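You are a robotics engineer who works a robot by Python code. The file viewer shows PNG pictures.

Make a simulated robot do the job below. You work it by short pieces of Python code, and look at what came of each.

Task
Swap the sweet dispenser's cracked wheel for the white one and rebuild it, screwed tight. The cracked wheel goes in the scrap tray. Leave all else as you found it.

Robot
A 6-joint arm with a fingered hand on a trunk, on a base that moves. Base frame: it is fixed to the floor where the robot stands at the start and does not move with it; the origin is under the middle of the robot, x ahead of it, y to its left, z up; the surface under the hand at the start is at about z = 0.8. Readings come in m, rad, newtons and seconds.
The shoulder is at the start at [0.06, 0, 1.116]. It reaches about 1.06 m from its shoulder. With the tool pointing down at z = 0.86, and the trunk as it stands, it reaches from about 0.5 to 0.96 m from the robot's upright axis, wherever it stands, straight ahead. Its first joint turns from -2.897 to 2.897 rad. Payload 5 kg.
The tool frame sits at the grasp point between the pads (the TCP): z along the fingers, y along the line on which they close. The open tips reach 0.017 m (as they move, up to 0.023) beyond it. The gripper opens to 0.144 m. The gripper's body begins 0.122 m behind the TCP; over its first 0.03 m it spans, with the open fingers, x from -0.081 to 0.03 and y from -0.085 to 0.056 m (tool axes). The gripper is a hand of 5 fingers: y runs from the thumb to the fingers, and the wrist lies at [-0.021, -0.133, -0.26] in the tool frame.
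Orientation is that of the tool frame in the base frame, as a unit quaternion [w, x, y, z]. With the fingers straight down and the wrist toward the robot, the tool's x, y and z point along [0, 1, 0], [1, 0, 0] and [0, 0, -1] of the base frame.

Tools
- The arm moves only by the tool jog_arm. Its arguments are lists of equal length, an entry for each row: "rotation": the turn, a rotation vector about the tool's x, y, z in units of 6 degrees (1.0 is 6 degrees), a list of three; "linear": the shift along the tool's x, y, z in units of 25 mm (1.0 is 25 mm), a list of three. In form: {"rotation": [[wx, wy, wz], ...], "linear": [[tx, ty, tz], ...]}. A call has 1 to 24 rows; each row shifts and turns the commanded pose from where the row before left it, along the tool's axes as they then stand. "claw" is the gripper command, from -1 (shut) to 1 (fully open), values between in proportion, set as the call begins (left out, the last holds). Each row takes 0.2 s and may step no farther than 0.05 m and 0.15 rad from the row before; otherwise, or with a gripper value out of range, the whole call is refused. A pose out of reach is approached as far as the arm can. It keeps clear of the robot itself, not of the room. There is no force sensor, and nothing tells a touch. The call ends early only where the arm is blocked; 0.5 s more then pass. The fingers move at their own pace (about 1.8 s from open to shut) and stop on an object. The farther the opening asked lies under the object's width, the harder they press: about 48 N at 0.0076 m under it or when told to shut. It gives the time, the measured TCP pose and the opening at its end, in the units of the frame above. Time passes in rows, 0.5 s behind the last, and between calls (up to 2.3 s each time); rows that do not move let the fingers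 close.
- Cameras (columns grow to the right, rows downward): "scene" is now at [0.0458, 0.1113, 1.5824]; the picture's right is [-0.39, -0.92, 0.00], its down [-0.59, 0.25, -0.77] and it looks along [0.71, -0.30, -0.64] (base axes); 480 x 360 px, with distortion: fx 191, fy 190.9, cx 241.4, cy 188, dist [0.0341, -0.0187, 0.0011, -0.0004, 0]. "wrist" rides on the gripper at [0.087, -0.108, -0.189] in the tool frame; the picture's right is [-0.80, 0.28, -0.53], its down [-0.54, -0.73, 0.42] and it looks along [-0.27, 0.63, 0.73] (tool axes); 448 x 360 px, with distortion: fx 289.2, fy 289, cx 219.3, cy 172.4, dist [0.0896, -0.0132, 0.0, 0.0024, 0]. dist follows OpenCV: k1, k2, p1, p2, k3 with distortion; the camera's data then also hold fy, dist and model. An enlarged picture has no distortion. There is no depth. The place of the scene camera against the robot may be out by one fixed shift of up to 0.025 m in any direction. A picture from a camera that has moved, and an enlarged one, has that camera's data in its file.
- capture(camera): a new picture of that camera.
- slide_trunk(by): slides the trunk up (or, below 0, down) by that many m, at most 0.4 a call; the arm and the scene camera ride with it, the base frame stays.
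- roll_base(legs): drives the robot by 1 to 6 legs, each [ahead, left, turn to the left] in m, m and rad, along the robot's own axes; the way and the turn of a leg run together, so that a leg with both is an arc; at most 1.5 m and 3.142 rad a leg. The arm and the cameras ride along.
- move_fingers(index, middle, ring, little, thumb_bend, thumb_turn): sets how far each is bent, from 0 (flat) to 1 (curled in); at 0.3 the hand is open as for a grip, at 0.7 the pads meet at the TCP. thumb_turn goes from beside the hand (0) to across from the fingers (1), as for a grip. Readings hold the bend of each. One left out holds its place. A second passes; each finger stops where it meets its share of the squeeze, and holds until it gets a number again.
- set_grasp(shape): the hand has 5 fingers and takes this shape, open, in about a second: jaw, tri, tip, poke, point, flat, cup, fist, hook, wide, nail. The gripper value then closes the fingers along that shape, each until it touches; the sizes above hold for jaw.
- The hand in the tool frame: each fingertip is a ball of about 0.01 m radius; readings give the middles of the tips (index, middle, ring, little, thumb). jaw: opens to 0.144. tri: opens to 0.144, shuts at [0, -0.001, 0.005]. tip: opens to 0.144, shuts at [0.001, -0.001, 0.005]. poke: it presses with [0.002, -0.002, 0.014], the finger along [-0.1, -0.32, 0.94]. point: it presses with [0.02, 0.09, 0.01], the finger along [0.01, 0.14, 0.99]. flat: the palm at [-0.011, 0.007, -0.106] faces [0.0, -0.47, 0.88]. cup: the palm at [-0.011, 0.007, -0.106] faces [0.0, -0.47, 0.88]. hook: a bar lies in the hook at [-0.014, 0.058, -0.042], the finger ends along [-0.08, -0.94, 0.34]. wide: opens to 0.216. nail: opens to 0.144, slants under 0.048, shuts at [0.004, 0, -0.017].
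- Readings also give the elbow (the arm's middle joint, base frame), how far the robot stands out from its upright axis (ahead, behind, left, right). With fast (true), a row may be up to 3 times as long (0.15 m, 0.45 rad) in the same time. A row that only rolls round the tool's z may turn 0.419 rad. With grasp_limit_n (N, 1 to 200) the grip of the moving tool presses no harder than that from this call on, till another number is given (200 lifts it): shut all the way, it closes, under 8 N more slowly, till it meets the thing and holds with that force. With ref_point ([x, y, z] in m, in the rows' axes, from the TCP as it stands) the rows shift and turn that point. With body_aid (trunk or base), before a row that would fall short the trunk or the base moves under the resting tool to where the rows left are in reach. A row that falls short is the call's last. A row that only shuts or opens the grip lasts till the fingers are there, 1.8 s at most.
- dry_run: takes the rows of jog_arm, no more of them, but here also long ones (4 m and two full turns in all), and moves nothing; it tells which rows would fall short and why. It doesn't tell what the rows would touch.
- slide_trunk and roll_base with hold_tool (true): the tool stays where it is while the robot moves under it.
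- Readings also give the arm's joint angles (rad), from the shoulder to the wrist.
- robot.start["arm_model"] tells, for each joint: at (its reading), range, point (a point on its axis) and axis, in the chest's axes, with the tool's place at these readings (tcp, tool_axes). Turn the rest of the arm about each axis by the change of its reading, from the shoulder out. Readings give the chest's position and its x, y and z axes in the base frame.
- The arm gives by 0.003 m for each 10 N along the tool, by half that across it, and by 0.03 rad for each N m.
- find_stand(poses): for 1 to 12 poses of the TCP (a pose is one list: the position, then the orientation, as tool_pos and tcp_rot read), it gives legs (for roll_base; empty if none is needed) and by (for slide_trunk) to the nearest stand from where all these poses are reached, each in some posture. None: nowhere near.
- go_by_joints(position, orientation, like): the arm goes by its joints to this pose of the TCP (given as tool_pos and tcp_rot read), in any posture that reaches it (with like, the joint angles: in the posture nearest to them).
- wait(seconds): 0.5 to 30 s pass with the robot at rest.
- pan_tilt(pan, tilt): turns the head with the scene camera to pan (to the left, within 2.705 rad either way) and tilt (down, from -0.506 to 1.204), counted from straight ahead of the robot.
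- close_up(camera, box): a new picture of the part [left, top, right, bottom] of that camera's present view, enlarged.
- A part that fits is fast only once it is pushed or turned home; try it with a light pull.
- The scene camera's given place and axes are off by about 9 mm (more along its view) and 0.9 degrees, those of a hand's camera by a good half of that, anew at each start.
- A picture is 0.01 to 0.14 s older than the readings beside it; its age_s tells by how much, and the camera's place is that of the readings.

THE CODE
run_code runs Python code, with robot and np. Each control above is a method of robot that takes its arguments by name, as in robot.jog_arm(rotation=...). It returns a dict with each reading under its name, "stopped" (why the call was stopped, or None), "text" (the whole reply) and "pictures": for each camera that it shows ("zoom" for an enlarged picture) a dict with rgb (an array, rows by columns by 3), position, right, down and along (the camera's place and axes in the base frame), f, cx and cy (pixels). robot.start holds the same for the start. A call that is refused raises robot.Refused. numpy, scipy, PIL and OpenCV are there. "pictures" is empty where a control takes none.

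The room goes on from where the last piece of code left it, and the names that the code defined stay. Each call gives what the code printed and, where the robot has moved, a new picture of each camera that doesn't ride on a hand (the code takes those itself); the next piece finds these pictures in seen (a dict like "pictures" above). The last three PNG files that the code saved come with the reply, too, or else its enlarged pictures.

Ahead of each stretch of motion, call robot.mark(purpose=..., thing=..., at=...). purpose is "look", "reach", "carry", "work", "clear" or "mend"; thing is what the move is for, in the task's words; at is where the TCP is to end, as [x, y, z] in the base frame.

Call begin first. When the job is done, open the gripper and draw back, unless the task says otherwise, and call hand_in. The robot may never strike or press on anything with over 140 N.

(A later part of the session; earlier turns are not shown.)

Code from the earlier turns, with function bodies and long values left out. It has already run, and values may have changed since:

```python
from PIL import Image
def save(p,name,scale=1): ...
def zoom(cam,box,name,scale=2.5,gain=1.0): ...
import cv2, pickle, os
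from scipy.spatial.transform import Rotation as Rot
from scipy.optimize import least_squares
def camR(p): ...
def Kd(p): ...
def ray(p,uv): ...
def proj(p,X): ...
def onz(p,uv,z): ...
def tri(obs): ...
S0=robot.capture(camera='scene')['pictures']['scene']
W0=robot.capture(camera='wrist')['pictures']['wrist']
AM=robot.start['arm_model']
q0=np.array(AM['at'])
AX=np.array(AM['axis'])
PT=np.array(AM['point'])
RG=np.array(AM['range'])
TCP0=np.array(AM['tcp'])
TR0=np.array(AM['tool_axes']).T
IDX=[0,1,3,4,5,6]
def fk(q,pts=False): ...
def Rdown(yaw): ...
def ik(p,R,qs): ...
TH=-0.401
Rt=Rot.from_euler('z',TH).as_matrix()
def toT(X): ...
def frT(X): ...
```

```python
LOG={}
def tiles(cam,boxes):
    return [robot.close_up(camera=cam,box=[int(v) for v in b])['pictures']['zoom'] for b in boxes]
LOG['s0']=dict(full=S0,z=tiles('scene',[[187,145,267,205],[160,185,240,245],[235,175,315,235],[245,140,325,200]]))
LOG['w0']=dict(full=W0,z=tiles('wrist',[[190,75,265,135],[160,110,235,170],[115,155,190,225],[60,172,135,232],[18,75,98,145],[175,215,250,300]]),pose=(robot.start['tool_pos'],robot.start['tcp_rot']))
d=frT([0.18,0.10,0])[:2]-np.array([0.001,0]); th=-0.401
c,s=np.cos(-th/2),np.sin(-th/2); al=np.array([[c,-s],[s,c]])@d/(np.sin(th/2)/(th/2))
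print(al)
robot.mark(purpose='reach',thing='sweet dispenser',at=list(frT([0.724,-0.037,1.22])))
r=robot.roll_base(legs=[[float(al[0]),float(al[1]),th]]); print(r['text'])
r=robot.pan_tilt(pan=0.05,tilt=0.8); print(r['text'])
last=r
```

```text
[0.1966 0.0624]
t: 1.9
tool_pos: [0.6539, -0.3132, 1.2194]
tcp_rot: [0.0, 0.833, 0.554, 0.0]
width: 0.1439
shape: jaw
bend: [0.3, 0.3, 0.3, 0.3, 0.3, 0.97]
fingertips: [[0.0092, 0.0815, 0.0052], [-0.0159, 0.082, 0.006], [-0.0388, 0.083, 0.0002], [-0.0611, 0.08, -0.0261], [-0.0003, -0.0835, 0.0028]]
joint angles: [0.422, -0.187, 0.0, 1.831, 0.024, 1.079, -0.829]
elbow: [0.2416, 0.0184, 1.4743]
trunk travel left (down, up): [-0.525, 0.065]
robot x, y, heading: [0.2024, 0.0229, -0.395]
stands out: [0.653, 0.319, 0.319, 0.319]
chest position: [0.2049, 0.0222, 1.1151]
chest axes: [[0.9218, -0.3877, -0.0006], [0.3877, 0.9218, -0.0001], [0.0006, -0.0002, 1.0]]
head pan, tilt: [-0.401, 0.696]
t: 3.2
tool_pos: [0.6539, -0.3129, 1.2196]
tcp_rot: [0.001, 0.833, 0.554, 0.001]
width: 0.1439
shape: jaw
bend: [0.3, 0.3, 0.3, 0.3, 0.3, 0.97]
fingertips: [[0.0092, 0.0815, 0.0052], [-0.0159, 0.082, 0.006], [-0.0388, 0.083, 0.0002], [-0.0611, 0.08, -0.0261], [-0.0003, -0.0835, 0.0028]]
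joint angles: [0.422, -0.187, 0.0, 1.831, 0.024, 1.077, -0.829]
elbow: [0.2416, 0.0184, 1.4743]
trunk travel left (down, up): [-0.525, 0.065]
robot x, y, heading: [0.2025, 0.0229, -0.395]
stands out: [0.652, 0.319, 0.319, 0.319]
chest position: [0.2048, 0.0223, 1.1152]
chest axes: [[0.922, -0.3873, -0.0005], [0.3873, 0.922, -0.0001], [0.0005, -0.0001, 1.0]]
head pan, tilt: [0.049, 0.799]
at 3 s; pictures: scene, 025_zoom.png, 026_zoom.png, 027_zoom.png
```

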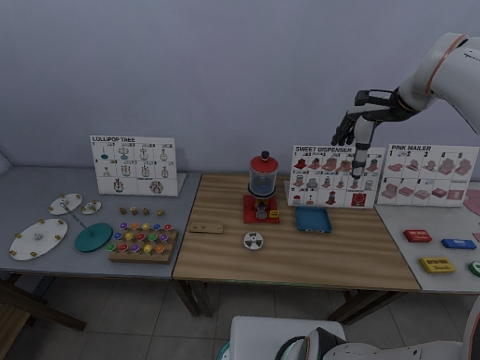

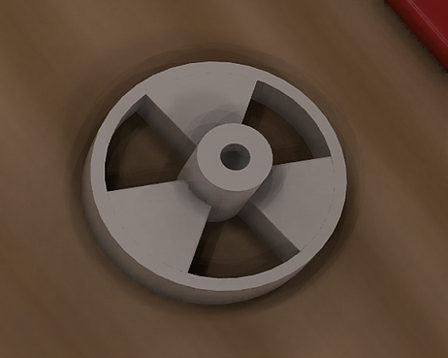

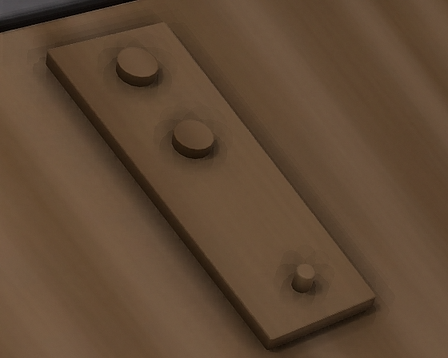

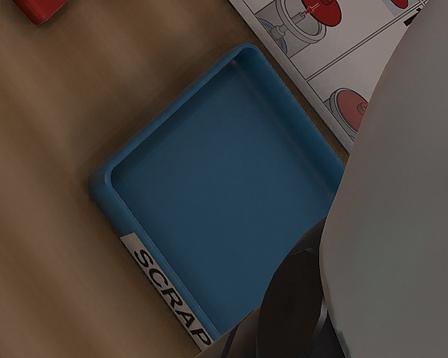

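```python
S1=robot.capture(camera='scene')['pictures']['scene']; W1=robot.capture(camera='wrist')['pictures']['wrist']
print({k:v for k,v in S1.items() if k!='rgb'}); print({k:v for k,v in W1.items() if k!='rgb'})
print(last['tool_pos'],last['tcp_rot'],last['joint angles'])
p1=zoom('scene',[224,147,304,207],'a.png',2.5,1.5)
p2=zoom('scene',[290,155,370,215],'b.png',3,1.5)
save(W1,'c.png',2.5)
```

```text
{'position': array([0.3102, 0.1522, 1.571 ]), 'right': array([-0.3422, -0.9396,  0.0001]), 'down': array([-0.6736,  0.2453, -0.6972]), 'along': array([ 0.6551, -0.2386, -0.7169]), 'f': 191.0, 'cx': 241.4, 'cy': 188.0, 'fy': 190.9, 'dist': array([ 0.0341, -0.0187,  0.0011, -0.0004,  0.    ]), 'model': 'radial', 'age_s': 0.036}
{'position': array([ 0.5867, -0.1914,  1.4073]), 'right': array([-0.0472, -0.8444,  0.5337]), 'down': array([-0.88  , -0.2176, -0.4221]), 'along': array([ 0.4725, -0.4896, -0.7328]), 'f': 289.2, 'cx': 219.3, 'cy': 172.4, 'fy': 289.0, 'dist': array([ 0.0896, -0.0132,  0.    ,  0.0024,  0.    ]), 'model': 'radial', 'age_s': 0.026}
[0.6539, -0.3129, 1.2196] [0.001, 0.833, 0.554, 0.001] [0.422, -0.187, 0.0, 1.831, 0.024, 1.077, -0.829]
at 3 s; pictures: a.png, b.png, c.png
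```

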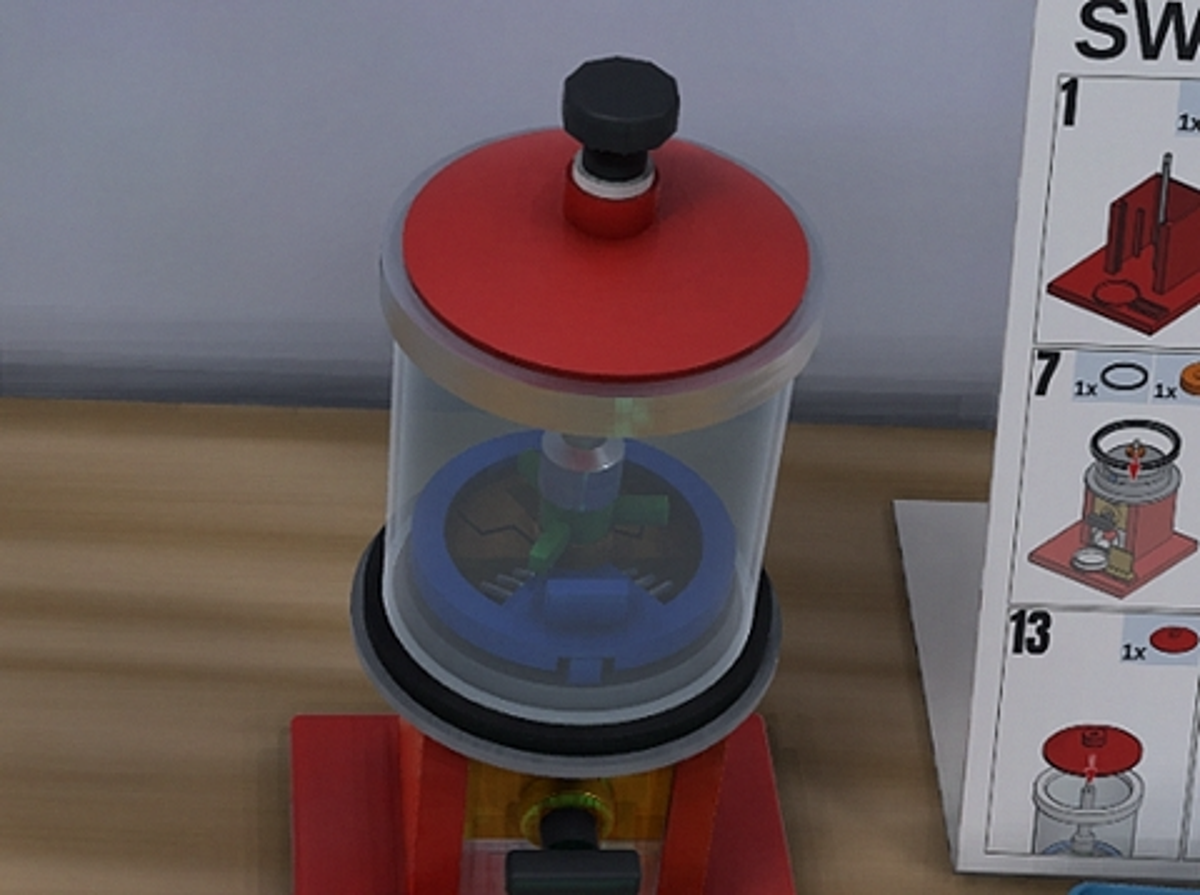

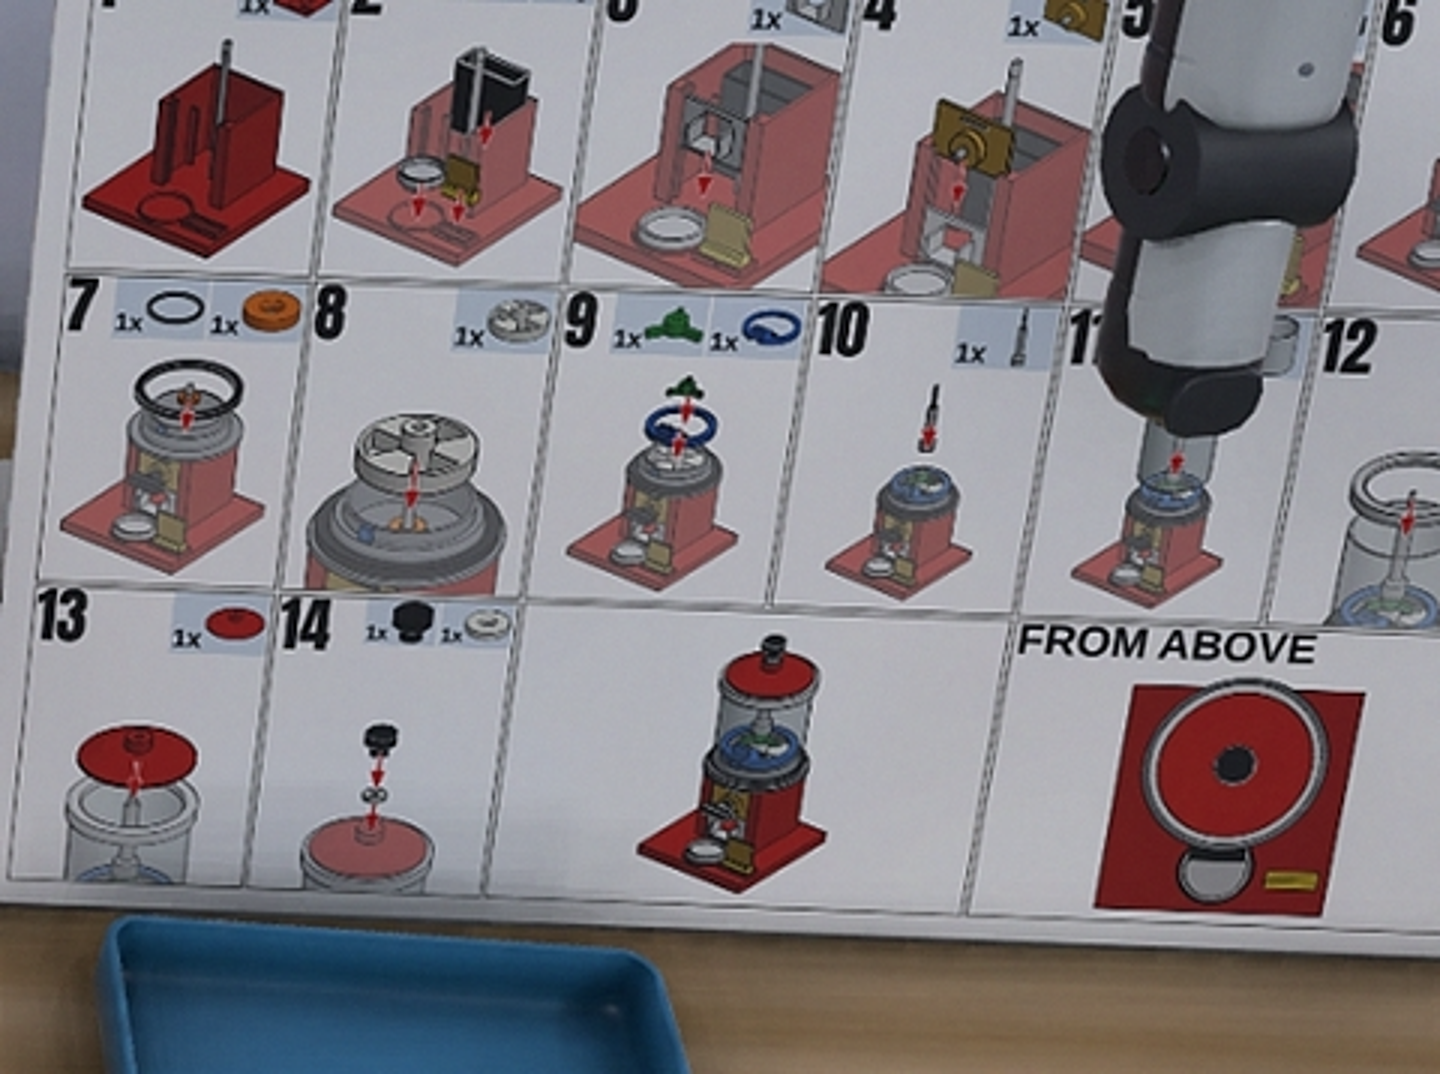

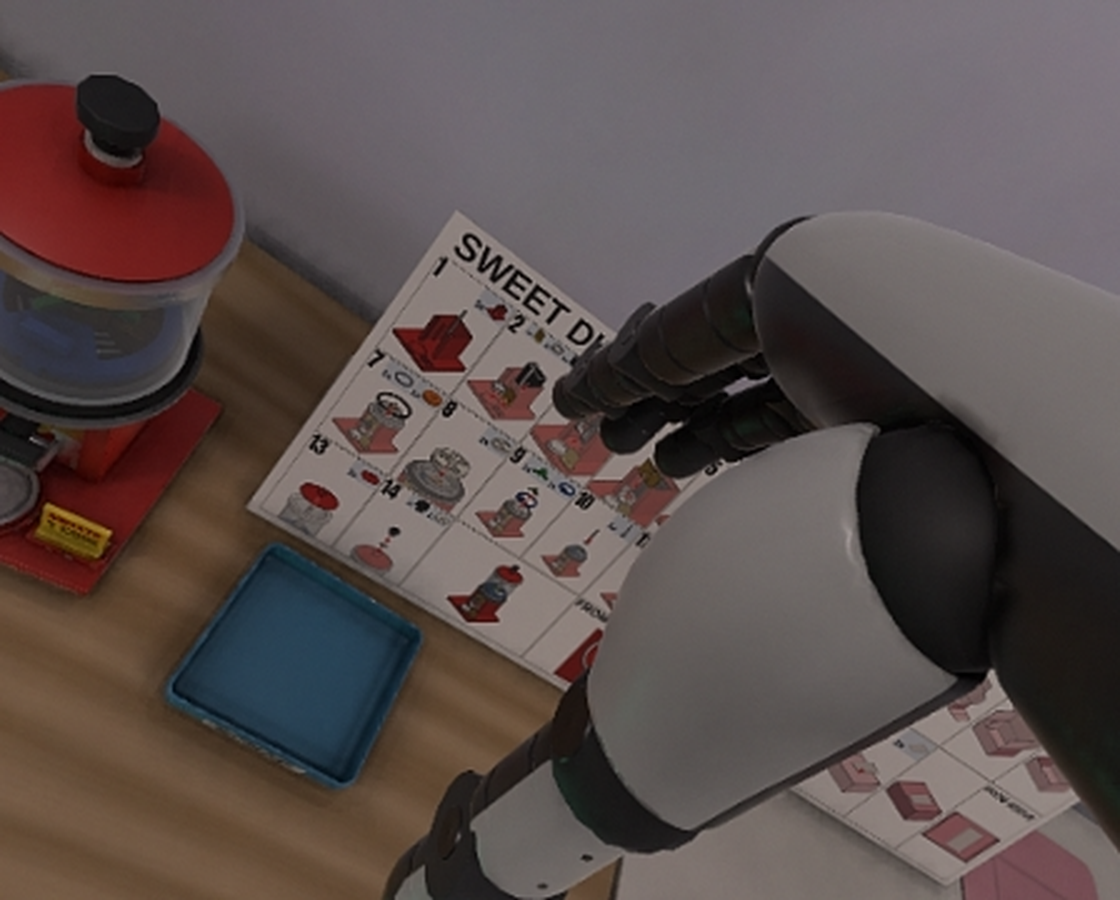

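```python
p=zoom('wrist',[155,165,230,225],'a.png',3,1.6)
Image.open('a.png').rotate(33,expand=False,resample=Image.BICUBIC).save('a.png')
p=zoom('wrist',[105,170,180,235],'b.png',3,1.6)
Image.open('b.png').rotate(33,expand=False,resample=Image.BICUBIC).save('b.png')
p=zoom('wrist',[0,100,90,175],'c.png',2.5,2.0)
```

```text
at 3 s; pictures: a.png, b.png, c.png
```

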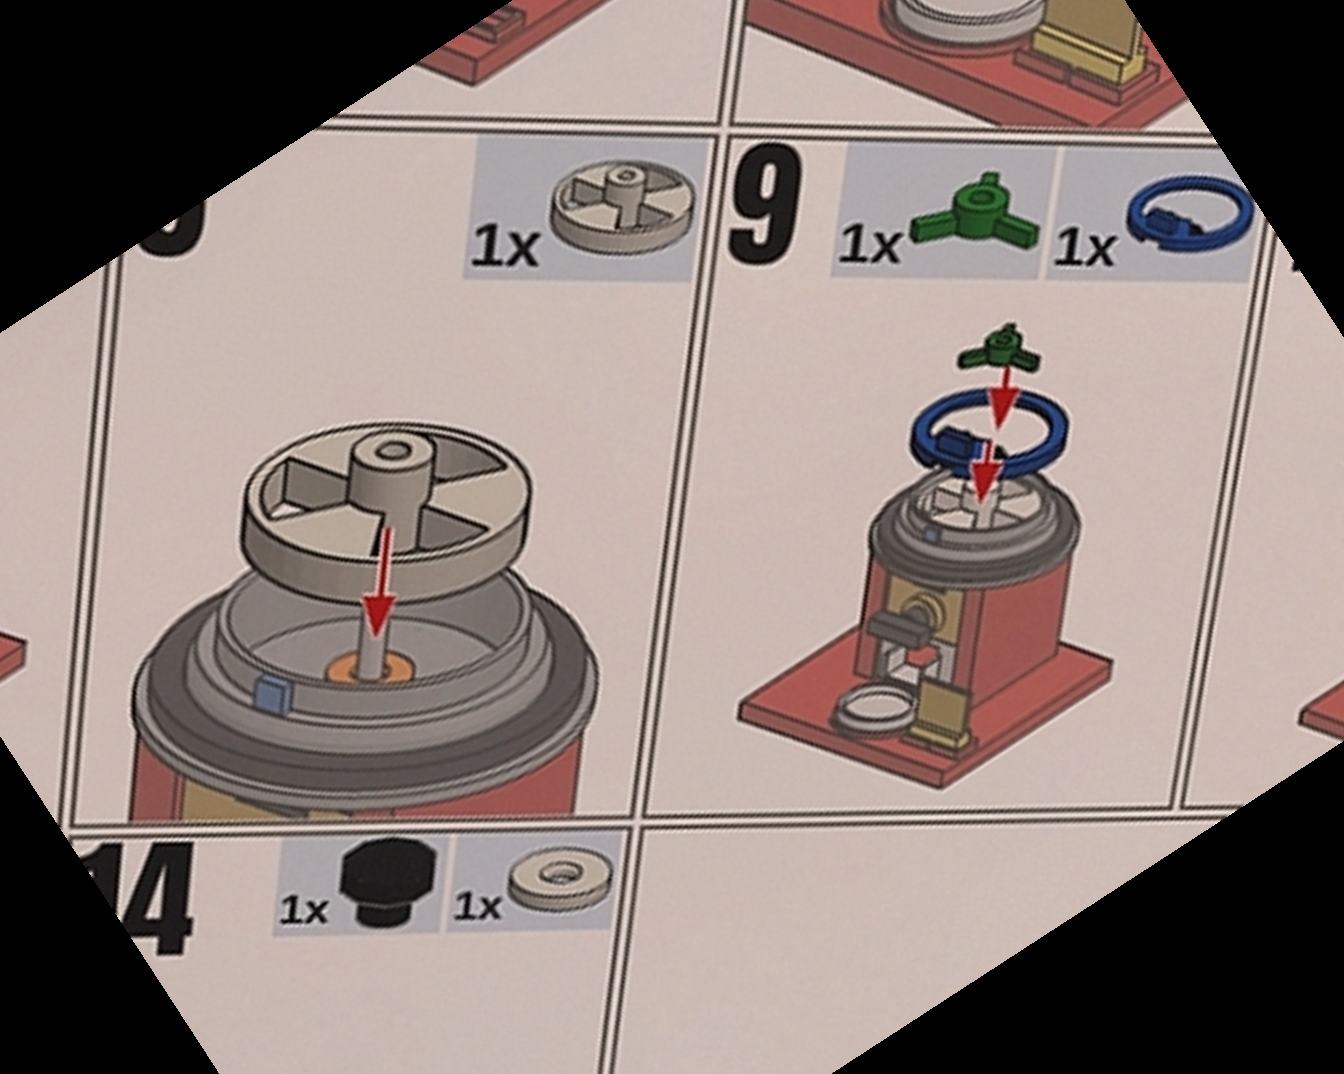

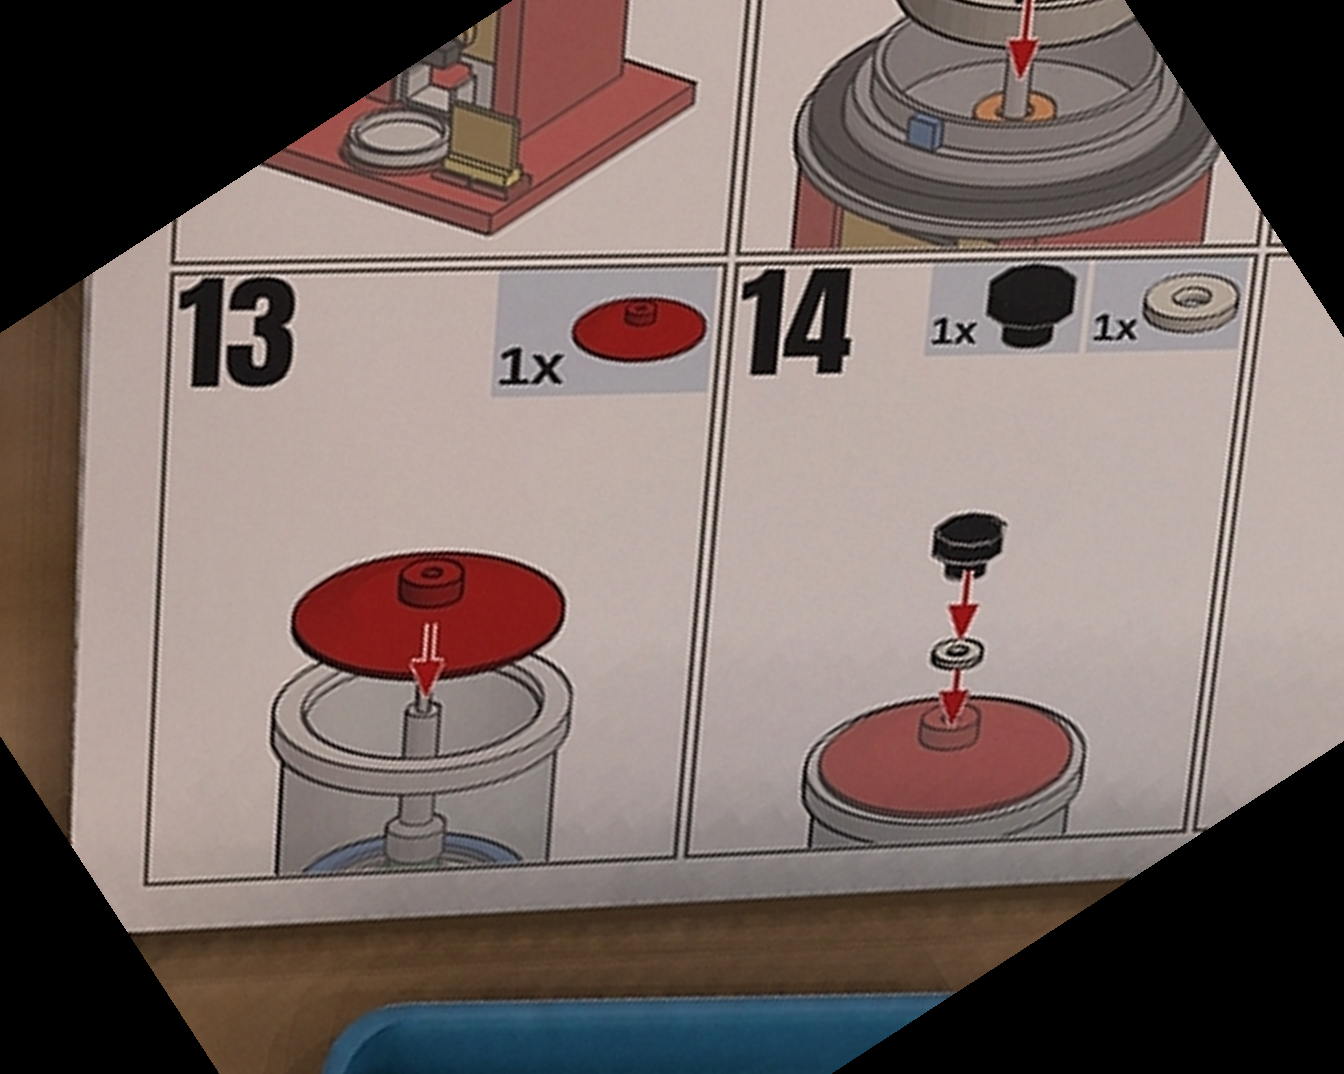

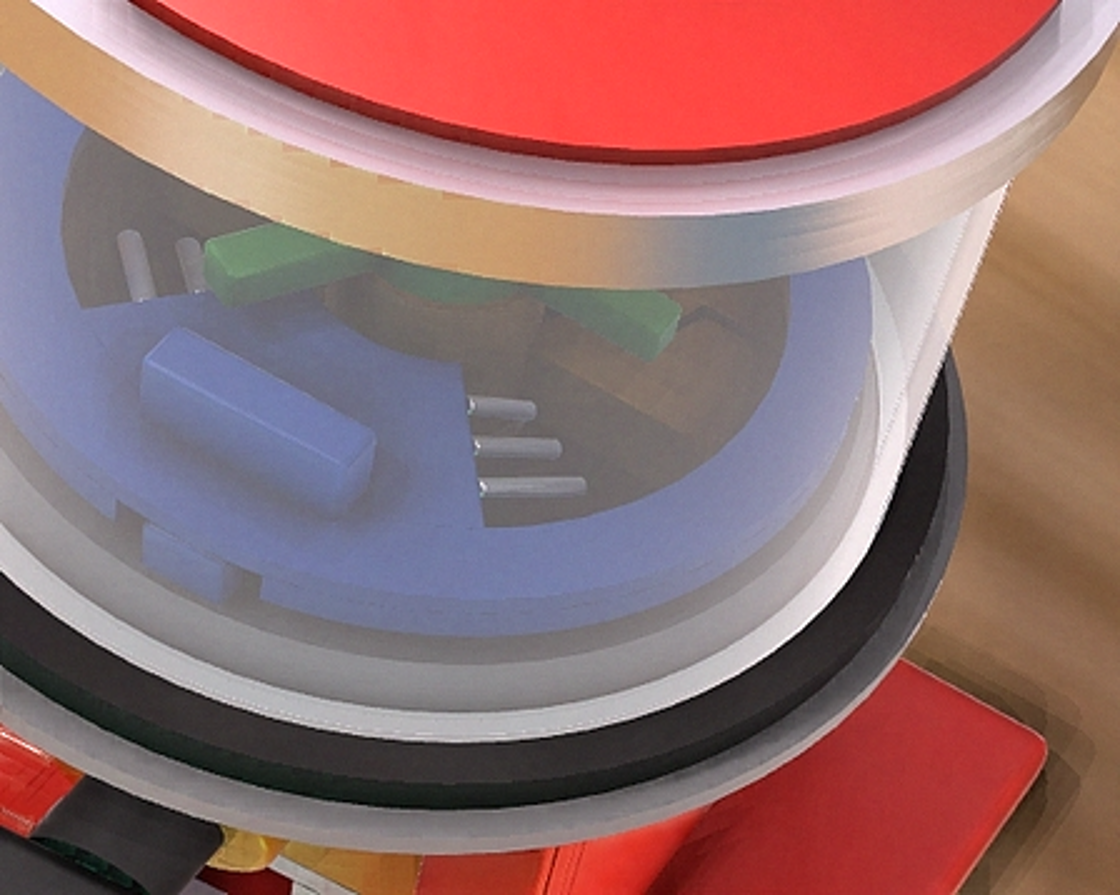

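```python
import time
t0=time.time()
LOG['s1']=dict(full=S1,z=tiles('scene',[[224,147,304,207],[225,195,305,255],[180,205,260,265],[285,140,365,200],[285,185,365,245],[340,145,420,205],[100,135,180,195],[110,205,190,265]]))
LOG['w1']=dict(full=W1,z=tiles('wrist',[[5,22,100,98],[0,100,90,175],[0,170,90,245],[155,165,230,225],[105,170,180,235],[150,85,250,165],[60,215,175,320],[310,270,440,360]]),pose=(last['tool_pos'],last['tcp_rot']))
print(time.time()-t0)
def mont(ps,name,cols=3,gain=1.5):
    h=max(p['rgb'].shape[0] for p in ps);w=max(p['rgb'].shape[1] for p in ps)
    rows=(len(ps)+cols-1)//cols;M=np.zeros((rows*h,cols*w,3),np.uint8)
    for i,p in enumerate(ps):
        a=np.clip(p['rgb']*gain,0,255).astype(np.uint8);M[(i//cols)*h:(i//cols)*h+a.shape[0],(i%cols)*w:(i%cols)*w+a.shape[1]]=a
    Image.fromarray(M).save(name)
mont(LOG['s0']['z']+LOG['s1']['z'][:5],'a.png')
mont(LOG['w0']['z']+LOG['w1']['z'][:3],'b.png')
for k in LOG: print(k,[(p['f'],p['cx'],p['cy'],tuple(p['position']),tuple(p['along'])) for p in LOG[k]['z']][:3])
```

```text
13.021008729934692
s0 [(1143.0, 325.6, 256.9, (np.float64(0.0458), np.float64(0.1113), np.float64(1.5824)), (np.float64(0.706), np.float64(-0.3), np.float64(-0.6415))), (1144.7, 486.5, 17.9, (np.float64(0.0458), np.float64(0.1113), np.float64(1.5824)), (np.float64(0.706), np.float64(-0.3), np.float64(-0.6415))), (1143.0, 39.7, 77.9, (np.float64(0.0458), np.float64(0.1113), np.float64(1.5824)), (np.float64(0.706), np.float64(-0.3), np.float64(-0.6415)))]
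w0 [(1734.1, 175.3, 580.3, (np.float64(0.4363), np.float64(-0.049), np.float64(1.4062)), (np.float64(0.6277), np.float64(-0.266), np.float64(-0.7316))), (1730.3, 354.0, 372.3, (np.float64(0.4363), np.float64(-0.049), np.float64(1.4062)), (np.float64(0.6277), np.float64(-0.266), np.float64(-0.7316))), (1483.0, 564.1, 89.2, (np.float64(0.4363), np.float64(-0.049), np.float64(1.4062)), (np.float64(0.6277), np.float64(-0.266), np.float64(-0.7316)))]
s1 [(1143.0, 105.2, 244.9, (np.float64(0.3102), np.float64(0.1522), np.float64(1.571)), (np.float64(0.6551), np.float64(-0.2386), np.float64(-0.7169))), (1146.4, 99.0, -41.7, (np.float64(0.3102), np.float64(0.1522), np.float64(1.571)), (np.float64(0.6551), np.float64(-0.2386), np.float64(-0.7169))), (1148.2, 367.9, -102.0, (np.float64(0.3102), np.float64(0.1522), np.float64(1.571)), (np.float64(0.6551), np.float64(-0.2386), np.float64(-0.7169)))]
w1 [(1393.4, 998.6, 702.1, (np.float64(0.5867), np.float64(-0.1914), np.float64(1.4073)), (np.float64(0.4725), np.float64(-0.4896), np.float64(-0.7328))), (1408.9, 1047.4, 346.0, (np.float64(0.5867), np.float64(-0.1914), np.float64(1.4073)), (np.float64(0.4725), np.float64(-0.4896), np.float64(-0.7328))), (1407.3, 1046.5, 11.4, (np.float64(0.5867), np.float64(-0.1914), np.float64(1.4073)), (np.float64(0.4725), np.float64(-0.4896), np.float64(-0.7328)))]
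at 3 s; pictures: a.png, b.png
```

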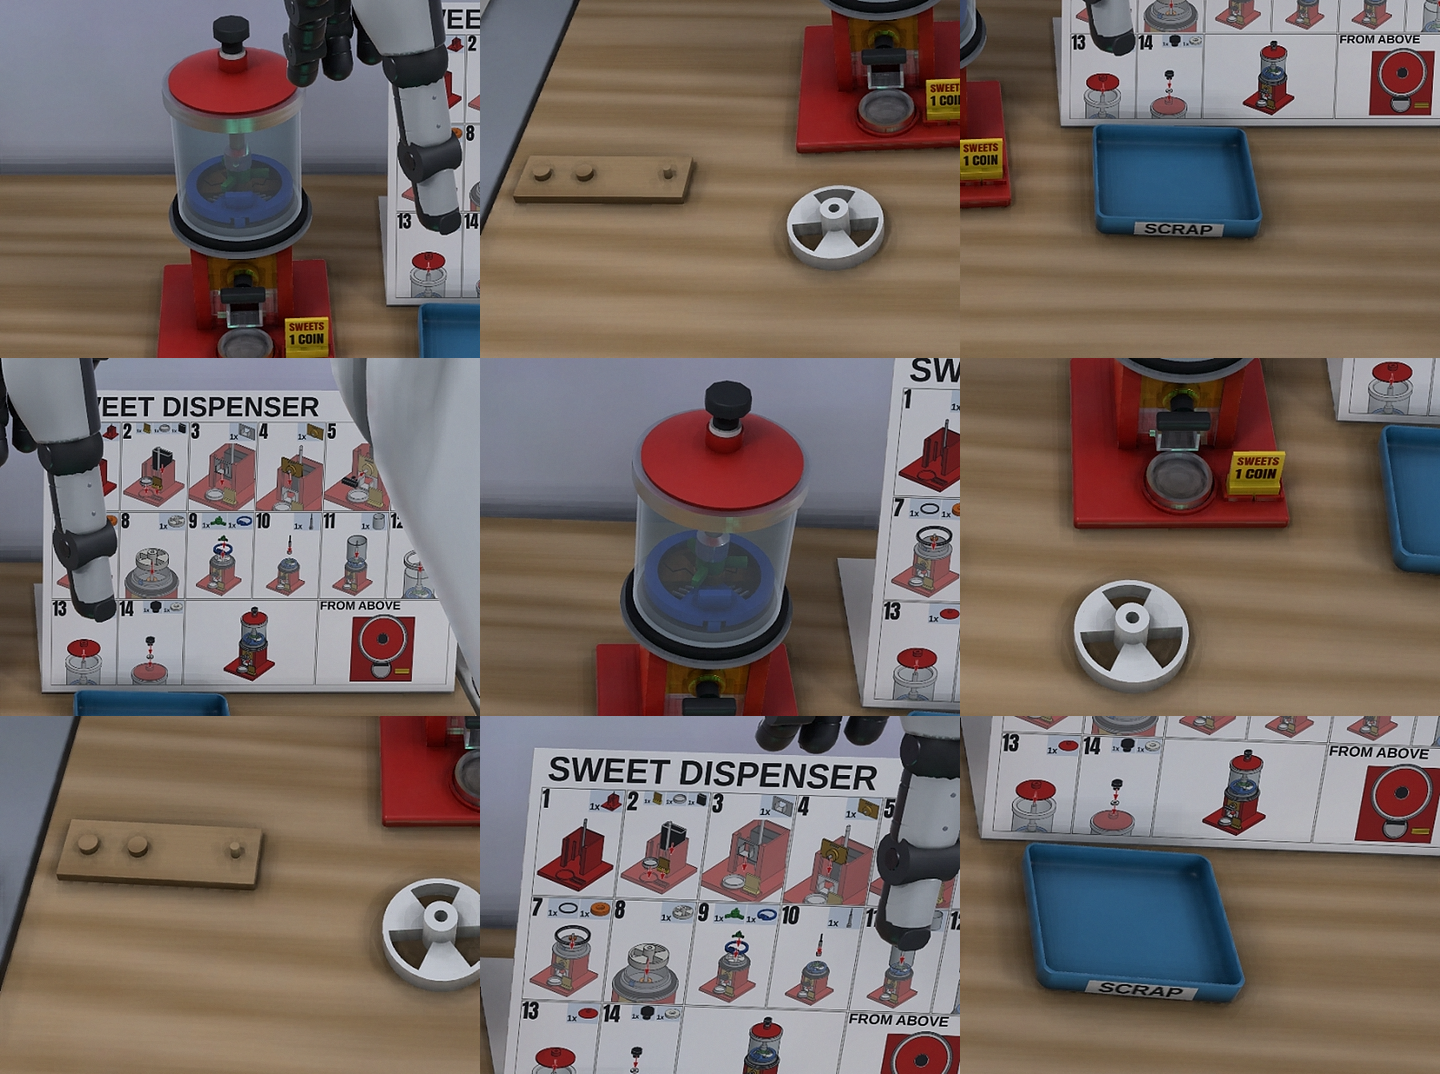

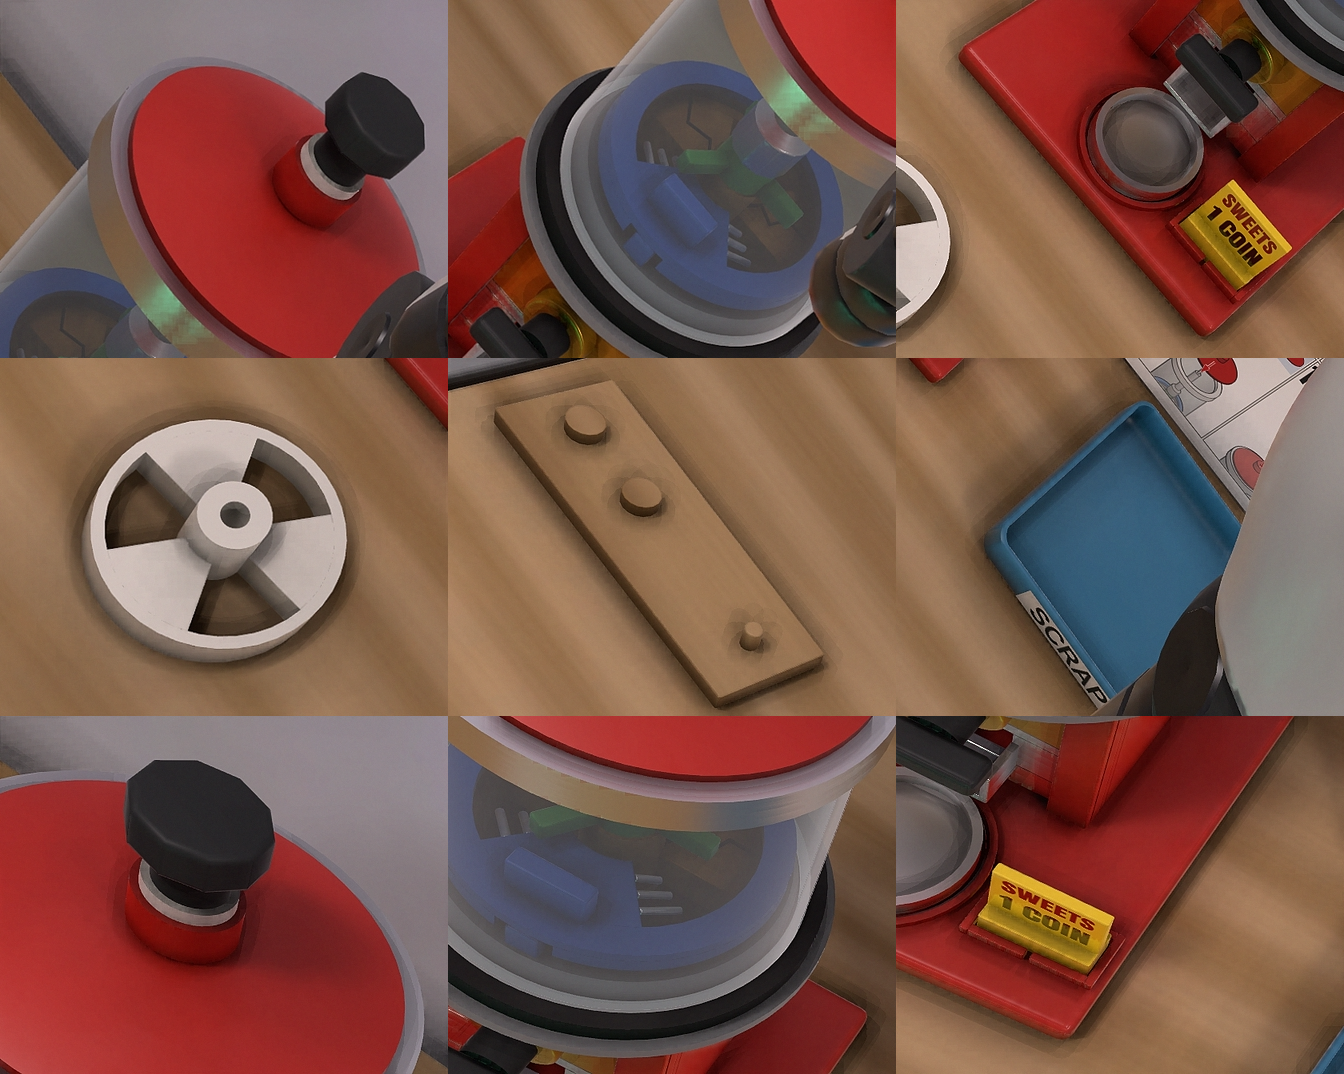

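```python
def nrm(p,uv):
    K,d=Kd(p); return cv2.undistortPoints(np.array(uv,float).reshape(-1,1,2),K,d)[:,0]
VIEWS={}
def addview(name,cam,p,heading):
    VIEWS[name]=dict(cam=cam,R=camR(p),t=np.array(p['position'],float),hd=heading)
addview('s0','scene',S0,0.0);addview('s1','scene',S1,-0.398);addview('w0','wrist',W0,0);addview('w1','wrist',W1,0)
PO=[] # (point, view, xn, yn, sigma)
def A(v,i,x,y):
    if v=='s0': k=i
    elif v=='s1': k=i+4
    elif v=='w0': k=i
    else: k=i+6
    w=480 if v[0]=='s' else 448
    return LOG[v]['z'][i],(x-(k%3)*w,y-(k//3)*358)
man={'knob':[('s0',0,231,24.5),('s1',0,728.5,393),('w0',0,378,112),('w1',0,199,806)],
'wheel':[('s0',1,834,208),('s1',1,1132,617.5),('w0',3,235,515)],
'peg':[('s0',1,668,171),('s1',2,235,846.5),('w0',4,753,629)],
'stub1':[('s0',1,542,172.5),('s1',2,87.5,842),('w0',4,586,422)],
'stub2':[('s0',1,584,172.5),('s1',2,136.5,844),('w0',4,642,494)],
'sgL':[('s0',0,285.5,318),('s1',1,1232,451),('w0',2,1233,180),('w1',2,997,863)],
'sgR':[('s0',0,328,317),('s1',1,1284,451.5),('w0',2,1291,247),('w1',2,1114,912)],
'bFL':[('s0',1,514,196),('s1',2,54,878),('w0',4,495,411)],
'bFR':[('s0',1,685,198),('s1',2,256,884),('w0',4,719,698)],
'bBR':[('s0',1,693,157),('s1',2,262,826),('w0',4,823,657)],
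'bBL':[('s0',1,529,155.5),('s1',2,69,819),('w0',4,612,381)]}
for n,o in man.items():
    for v,i,x,y in o:
        p,uv=A(v,i,x,y); xn=nrm(p,uv)[0]; PO.append((n,v,xn[0],xn[1],1.5/p['f']))
# poster matches by SIFT
sift=cv2.SIFT_create()
def feats(v,ids):
    P=[];D=[]
    for i in ids:
        p=LOG[v]['z'][i]; g=cv2.cvtColor(p['rgb'],cv2.COLOR_RGB2GRAY); g=cv2.normalize(g,None,0,255,cv2.NORM_MINMAX)
        k,d=sift.detectAndCompute(g,None); P.append(nrm(p,[np.array(a.pt)-0.25 for a in k]));D.append(d)
    return np.vstack(P),np.vstack(D)
F={'s0':feats('s0',[2,3]),'s1':feats('s1',[3,4,5]),'w1':feats('w1',[3,4,5,6]),'w0':feats('w0',[5])}
bf=cv2.BFMatcher(); H={}
for v in ('s0','w1','w0'):
    m=bf.knnMatch(F['s1'][1],F[v][1],k=2); g=[a for a,b in m if a.distance<0.8*b.distance]
    a=np.array([F['s1'][0][x.queryIdx] for x in g]);b=np.array([F[v][0][x.trainIdx] for x in g])
    h,inl=cv2.findHomography(a*1000,b*1000,cv2.RANSAC,1.2); inl=inl[:,0]>0; print(v,len(g),inl.sum()); H[v]=(h,a[inl])
# sample poster points through the homographies
pts=H['w1'][1]; hull=cv2.convexHull(pts.astype(np.float32))[:,0]
for j,a in enumerate(hull):
    PO.append((f'po{j}','s1',a[0],a[1],0.5/1143))
    for v in ('s0','w1'):
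        b=cv2.perspectiveTransform(np.array([[a*1000]],float),H[v][0])[0,0]/1000; PO.append((f'po{j}',v,b[0],b[1],0.6/1143))
def vpose(v,cal,dv=np.zeros(6)):
    V=VIEWS[v] if isinstance(v,str) else v
    if V['cam']=='wrist':
        R=V['R']@Rot.from_rotvec(cal[0:3]+dv[0:3]).as_matrix(); t=V['t']+V['R']@cal[3:6]+dv[3:6]
    else:
        R=V['R']@Rot.from_rotvec(cal[6:9]+dv[0:3]).as_matrix(); t=V['t']+V['R']@cal[9:12]+Rot.from_euler('z',V['hd']).apply(cal[12:15])+dv[3:6]
    return R,t
CSIG=np.r_[[0.006]*3,[0.003]*3,[0.01]*3,[0.006,0.006,0.01],[0.012]*3]
def ba0():
    names=sorted({o[0] for o in PO}); vs=list(VIEWS)
    X0=[]
    for n in names:
        Aa=np.zeros((3,3));b=np.zeros(3)
        for o in PO:
            if o[0]==n:
                V=VIEWS[o[1]];d=V['R']@np.array([o[2],o[3],1]);d/=np.linalg.norm(d);M=np.eye(3)-np.outer(d,d);Aa+=M;b+=M@V['t']
        X0.append(np.linalg.solve(Aa,b))
    def f(x):
        cal=x[:15];dv=x[15:15+6*len(vs)].reshape(-1,6);X=dict(zip(names,x[15+6*len(vs):].reshape(-1,3)))
        P={v:vpose(v,cal,dv[i]) for i,v in enumerate(vs)};r=[]
        for n,v,a,b,s in PO:
            c=P[v][0].T@(X[n]-P[v][1]);r+=[(c[0]/c[2]-a)/s,(c[1]/c[2]-b)/s]
        r+=[(X['bFL'][2]-X[k][2])/0.0003 for k in('bFR','bBR','bBL')]
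        return np.r_[r,cal/CSIG,(dv/np.r_[[0.002]*3,[0.001]*3]).ravel()]
    s=least_squares(f,np.r_[np.zeros(15+6*len(vs)),np.ravel(X0)],x_scale=0.001)
    C=np.linalg.inv(s.jac.T@s.jac);sd=np.sqrt(np.diag(C))
    print('cost',2*s.cost,len(s.fun)-len(s.x));print(s.x[:15]);print(sd[:15]);print(s.x[15:15+6*len(vs)].reshape(-1,6))
    X=dict(zip(names,s.x[15+6*len(vs):].reshape(-1,3)));SD=dict(zip(names,sd[15+6*len(vs):].reshape(-1,3)))
    for n in names: print(n,X[n],toT(X[n]),SD[n])
    return s.x[:15],X
CAL,XP=ba0()
```

```text
s0 547 347
w1 472 220
w0 134 25
cost 38.78910775047004 84
[ 0.0001  0.0032 -0.0036 -0.0001  0.0002 -0.0008  0.0185  0.0029  0.0074  0.0031  0.0007  0.0022 -0.      0.004  -0.0077]
[0.0044 0.0046 0.0045 0.0028 0.0029 0.0028 0.0048 0.005  0.0045 0.0044 0.0051 0.0066 0.0057 0.0062 0.0071]
[[ 0.0001  0.0003  0.0009 -0.0002  0.0001  0.0003]
 [ 0.0006 -0.0002 -0.0006  0.0002 -0.0002 -0.0004]
 [ 0.0006  0.0008  0.001   0.0001 -0.0003  0.0006]
 [-0.0006 -0.0005 -0.0014 -0.      0.0003 -0.0006]]
bBL [0.8884 0.1897 0.8127] [0.7439 0.5214 0.8127] [0.007  0.0063 0.0073]
bBR [0.827  0.0509 0.8127] [0.7415 0.3697 0.8127] [0.0061 0.0051 0.0073]
bFL [0.8414 0.2087 0.8127] [0.6932 0.5206 0.8127] [0.0065 0.0064 0.0073]
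bFR [0.7816 0.0702 0.8127] [0.6922 0.3697 0.8127] [0.0057 0.0051 0.0073]
knob [ 0.8828 -0.1609  1.1199] [0.8756 0.1965 1.1199] [0.0058 0.0036 0.0047]
peg [0.8131 0.077  0.8212] [0.7186 0.3883 0.8212] [0.0063 0.0052 0.0076]
po0 [ 0.7885 -0.5372  0.9074] [ 0.9357 -0.1868  0.9074] [0.0055 0.0048 0.0065]
po1 [ 0.7975 -0.3981  0.8292] [ 0.8896 -0.0553  0.8292] [0.0056 0.0041 0.007 ]
po10 [ 0.9486 -0.3808  1.0575] [1.022  0.0197 1.0575] [0.0067 0.0041 0.0053]
po11 [ 0.9342 -0.4159  1.0574] [ 1.0224 -0.0183  1.0574] [0.0067 0.0043 0.0054]
po12 [ 0.9205 -0.4488  1.0571] [ 1.0226 -0.0539  1.0571] [0.0066 0.0045 0.0054]
po13 [ 0.9082 -0.4582  1.0445] [ 1.0151 -0.0674  1.0445] [0.0064 0.0045 0.0055]
po2 [ 0.8163 -0.3276  0.8126] [0.8795 0.017  0.8126] [0.0058 0.0039 0.0071]
po3 [ 0.8575 -0.3194  0.8739] [0.9142 0.0407 0.8739] [0.006  0.0039 0.0065]
po4 [ 0.8578 -0.3194  0.8744] [0.9145 0.0408 0.8744] [0.006  0.0039 0.0065]
po5 [ 0.8627 -0.321   0.8833] [0.9195 0.0412 0.8833] [0.006  0.0039 0.0064]
po6 [ 0.9439 -0.3572  1.0356] [1.0085 0.0396 1.0356] [0.0066 0.004  0.0054]
po7 [ 0.946  -0.3587  1.0397] [1.011  0.039  1.0397] [0.0067 0.004  0.0054]
po8 [ 0.9487 -0.3623  1.0462] [1.0149 0.0367 1.0462] [0.0067 0.004  0.0054]
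po9 [ 0.9518 -0.3691  1.0553] [1.0204 0.0317 1.0553] [0.0067 0.0041 0.0053]
sgL [ 0.7858 -0.1655  0.8652] [0.7881 0.1543 0.8652] [0.0054 0.0038 0.0065]
sgR [ 0.7752 -0.2033  0.8615] [0.7931 0.1154 0.8615] [0.0053 0.0037 0.0066]
stub1 [0.8577 0.1809 0.8187] [0.719  0.5014 0.8187] [0.0068 0.0061 0.0076]
stub2 [0.8433 0.1461 0.8175] [0.7194 0.4637 0.8175] [0.0066 0.0058 0.0076]
wheel [ 0.698  -0.045   0.8316] [0.6602 0.231  0.8316] [0.0051 0.0042 0.0078]
at 3 s; pictures: none, as the robot has not moved
```

```python
from scipy.spatial.transform import Slerp
def Ry(deg): return Rdown(TH+np.radians(deg))
def q2R(q): return Rot.from_quat([q[1],q[2],q[3],q[0]]).as_matrix()
def yawof(R): return np.degrees(np.arctan2(R[1,1],R[0,1])-TH)
class St: pass
C=St(); C.p=np.array([0.6539,-0.3130,1.2196]); C.R=Rdown(-0.3975); C.last=last
def rows_from(poses,p=None,R=None):
    p=C.p.copy() if p is None else p; R=C.R.copy() if R is None else R; L=[];W=[]
    for pn,Rn in poses:
        L.append((R.T@(pn-p)/0.025).tolist()); W.append((Rot.from_matrix(R.T@Rn).as_rotvec()/np.radians(6)).tolist()); p,R=pn,Rn
    return L,W
def plan(wps,v=0.03,w=0.13,blend=0.03,ease=True,vend=None,p0=None,R0=None):
    """wps: list of (pos, R). Smooth path with rounded corners; v m/row, w rad/row."""
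    P=[C.p.copy() if p0 is None else p0]+[np.array(a,float) for a,b in wps]; Rs=[C.R.copy() if R0 is None else R0]+[b for a,b in wps]
    dens=[];T=[0]
    for i in range(len(P)-1):
        ang=Rot.from_matrix(Rs[i].T@Rs[i+1]).magnitude(); T.append(T[-1]+max(np.linalg.norm(P[i+1]-P[i])/v,ang/w,1e-3))
    T=np.array(T); sl=Slerp(T,Rot.from_matrix(np.array(Rs))); P=np.array(P)
    def pos(t):
        x=np.array([np.interp(t,T,P[:,k]) for k in range(3)])
        for i in range(1,len(P)-1):
            h=min(blend/v,(T[i]-T[i-1])/2,(T[i+1]-T[i])/2)
            if abs(t-T[i])<h:
                a=np.array([np.interp(T[i]-h,T,P[:,k]) for k in range(3)]);b=np.array([np.interp(T[i]+h,T,P[:,k]) for k in range(3)]);s=(t-T[i]+h)/(2*h)
                x=(1-s)**2*a+2*s*(1-s)*P[i]+s*s*b
        return x
    tot=T[-1]
    if ease and tot>1.5:
        n=int(np.ceil(tot+1.3)); sp=np.ones(n); sp[0]=0.5; sp[-1]=0.35
        if n>4: sp[-2]=0.85
    else:
        n=int(np.ceil(tot-1e-6)); sp=np.ones(max(n,1))
    ts=np.minimum(np.cumsum(sp)/sp.sum()*tot,tot)
    return [(pos(t),sl(t).as_matrix()) for t in ts]
def claw_of(wd): return float(np.clip(2*wd/0.144-1,-1,1))
HIST=[]
def run(poses,width=None,limit=None,show=True,**kw):
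    for k in range(0,len(poses),24):
        ch=poses[k:k+24]; L,W=rows_from(ch); a=dict(linear=L,rotation=W,**kw)
        if width is not None and k==0: a['claw']=claw_of(width)
        if limit is not None and k==0: a['grasp_limit_n']=limit
        r=robot.jog_arm(**a); C.last=r; C.p,C.R=ch[-1][0].copy(),ch[-1][1].copy()
        HIST.append((C.p.copy(),C.R.copy(),{k_:v_ for k_,v_ in r.items() if k_!='pictures'}))
        if r['stopped']:
            print('STOPPED',r['text']); break
    if show: rep()
    return r
def rep():
    r=C.last; Rm=q2R(r['tcp_rot']); e=np.array(r['tool_pos'])-C.p
    print('t',r['t'],'cmdT',toT(C.p),'yaw %.1f'%yawof(C.R),'err mm(T)',np.round(toT(e)*1e3,1),'rot mrad(T)',np.round(toT(Rot.from_matrix(Rm@C.R.T).as_rotvec())*1e3,1),'w',r['width'],'bend',r['bend'],'q',r['joint angles'],'chestz',r['chest position'][2])
def dry(poses):
    L,W=rows_from(poses[:24]); return robot.dry_run(linear=L,rotation=W)
def ikw(p,R,qs=None,dz=0):
    r=C.last; Rc=np.array(r['chest axes']).T; u,s,vt=np.linalg.svd(Rc);Rc=u@vt
    return ik(Rc.T@(p-np.array(r['chest position'])-[0,0,dz]),Rc.T@R,r['joint angles'] if qs is None else qs)
K=np.array([0.8828,-0.1609,1.115])
for sgn in (1,-1):
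    q=None
    for yd in range(0,sgn*160,sgn*15):
        q,e=ikw(K,Ry(yd),q); print(yd,q,round(e,4))
        if e>0.005: break
ps=plan([(K+[0,0,0.07],Ry(-45)),(K+[0,0,0.05],Ry(-85))]); print(len(ps)); r=dry(ps); print(r)
```

```text
0 [-0.1439  0.1873  0.      1.6753 -0.3415  0.7479  0.0425] 0.0
15 [-0.0761  0.2043  0.      1.6537 -0.0166  0.7596 -0.4872] 0.0
30 [-0.0169  0.2516  0.      1.5927  0.2002  0.888  -0.9712] 0.0
45 [ 0.0275  0.3246  0.      1.4949  0.2818  1.087  -1.3616] 0.0
60 [ 0.0547  0.4182  0.      1.3636  0.2665  1.3219 -1.6845] 0.0
75 [ 0.065   0.5284  0.      1.2007  0.1867  1.5791 -1.9741] 0.0
90 [ 0.0603  0.6546  0.      1.0041  0.054   1.8605 -2.2603] 0.0
105 [ 0.043   0.8038  0.      0.759  -0.1461  2.1902 -2.5802] 0.0
120 [ 0.0156  0.9655  0.      0.4802 -0.4637  2.6008 -3.002 ] 0.005
0 [-0.1439  0.1873  0.      1.6753 -0.3415  0.7479  0.0425] 0.0
-15 [-0.2121  0.2023  0.      1.6563 -0.6485  0.8601  0.4873] 0.0
-30 [-0.2719  0.2478  0.      1.5977 -0.8656  1.0539  0.7919] 0.0
-45 [-0.3174  0.3194  0.      1.5021 -1.0099  1.288   0.9874] 0.0
-60 [-0.3458  0.4117  0.      1.3729 -1.1159  1.5422  1.1102] 0.0
-75 [-0.3571  0.521   0.      1.212  -1.2124  1.8127  1.1785] 0.0
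-90 [-0.3533  0.6462  0.      1.0178 -1.3285  2.1101  1.1911] 0.0
-105 [-0.3368  0.7933  0.      0.7768 -1.5248  2.4796  1.1032] 0.0
-120 [-0.3112  0.8861  0.      0.6229 -1.78    2.8623  0.9685] 0.011
16
{'stopped': None, 'text': 'every row is in reach\nfingertips at the last pose, as now bent (base frame): [[0.865, -0.242, 1.16], [0.841, -0.235, 1.159], [0.819, -0.229, 1.165], [0.799, -0.219, 1.191], [0.907, -0.083, 1.162]]', 'every row is in reach': '', 'fingertips at the last pose, as now bent (base frame)': [[0.865, -0.242, 1.16], [0.841, -0.235, 1.159], [0.819, -0.229, 1.165], [0.799, -0.219, 1.191], [0.907, -0.083, 1.162]], 'pictures': {}}
at 3 s; pictures: scene
```

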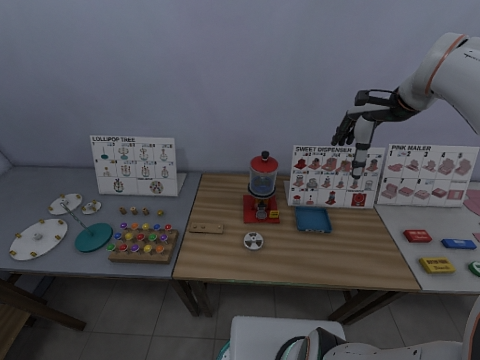

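```python
def box_at(full,X,w,h=None):
    Hh,Ww=full['rgb'].shape[:2]; h=h or w*Hh/Ww
    c=proj(full,X)[0]; l=int(round(np.clip(c[0]-w/2,0,Ww-w))); t=int(round(np.clip(c[1]-h/2,0,Hh-int(h))))
    return [l,t,l+int(w),t+int(h)]
def corr(p,cam,hd=-0.398,cal=None,dv=np.zeros(6)):
    R,t=vpose(dict(cam=cam,R=camR(p),t=np.array(p['position'],float),hd=hd),CAL if cal is None else cal,dv)
    q=dict(p);q['position']=t;q['right'],q['down'],q['along']=R[:,0],R[:,1],R[:,2];return q
def snap(name,cam,targets):
    full=robot.capture(camera=cam)['pictures'][cam]; cf=corr(full,cam); z=[]
    for X,size in targets:
        X=np.array(X,float); c=camR(cf).T@(X-cf['position'])
        if c[2]<0.05: continue
        uv=proj(cf,X)[0]
        if not(-10<uv[0]<full['rgb'].shape[1]+10 and -10<uv[1]<370) or abs(c[0]/c[2])>1.4 or abs(c[1]/c[2])>1.1: continue
        w=min(max(size*full['f']/c[2],full['rgb'].shape[1]/6),full['rgb'].shape[1]*0.8)
        z.append(robot.close_up(camera=cam,box=box_at(cf,X,w))['pictures']['zoom'])
    LOG[name]=dict(full=full,z=z,pose=(C.last['tool_pos'],C.last['tcp_rot']),cmd=(C.p.copy(),C.R.copy()),read={k:v for k,v in C.last.items() if k!='pictures'})
    addview(name,cam,full,-0.398); return LOG[name]
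robot.mark(purpose='reach',thing='knob',at=list(K))
r=robot.set_grasp(shape='tri'); C.last=r; print(r['fingertips'],r['bend'],r['width'])
run(plan([(frT([0.81,0.10,1.21]),Ry(-25))]),width=0.10)
print(C.last['fingertips'])
L=snap('w2','wrist',[(K-[0,0,0.03],0.15),(K-[0,0,0.015],0.07),(XP['wheel'],0.1),(XP['sgL'],0.12),(frT([0.93,0.0,0.9]),0.15),(frT([1.0,0.0,1.02]),0.15),(XP['peg'],0.15)])
mont([L['full']]+L['z'],'a.png')
```

```text
[[0.0117, 0.0811, 0.0046], [-0.0129, 0.0819, 0.0058], [-0.0361, -0.0079, -0.0739], [-0.052, -0.0129, -0.0808], [-0.0003, -0.0835, 0.0028]] [0.31, 0.3, 0.93, 0.93, 0.31, 0.97] 0.1422
t 6.6 cmdT [0.81 0.1  1.21] yaw -25.0 err mm(T) [-1.4 -3.  -1. ] rot mrad(T) [-4.2  1.5  1.2] w 0.0998 bend [0.42, 0.42, 0.95, 0.96, 0.42, 0.99] q [-0.077, -0.028, 0.0, 1.695, -0.677, 1.091, 0.363] chestz 1.1152
[[0.0122, 0.0596, 0.0061], [-0.0138, 0.0599, 0.0058], [-0.0354, -0.0098, -0.0784], [-0.0512, -0.0119, -0.0876], [-0.0001, -0.0624, 0.0041]]
at 7 s; pictures: scene, a.png
```

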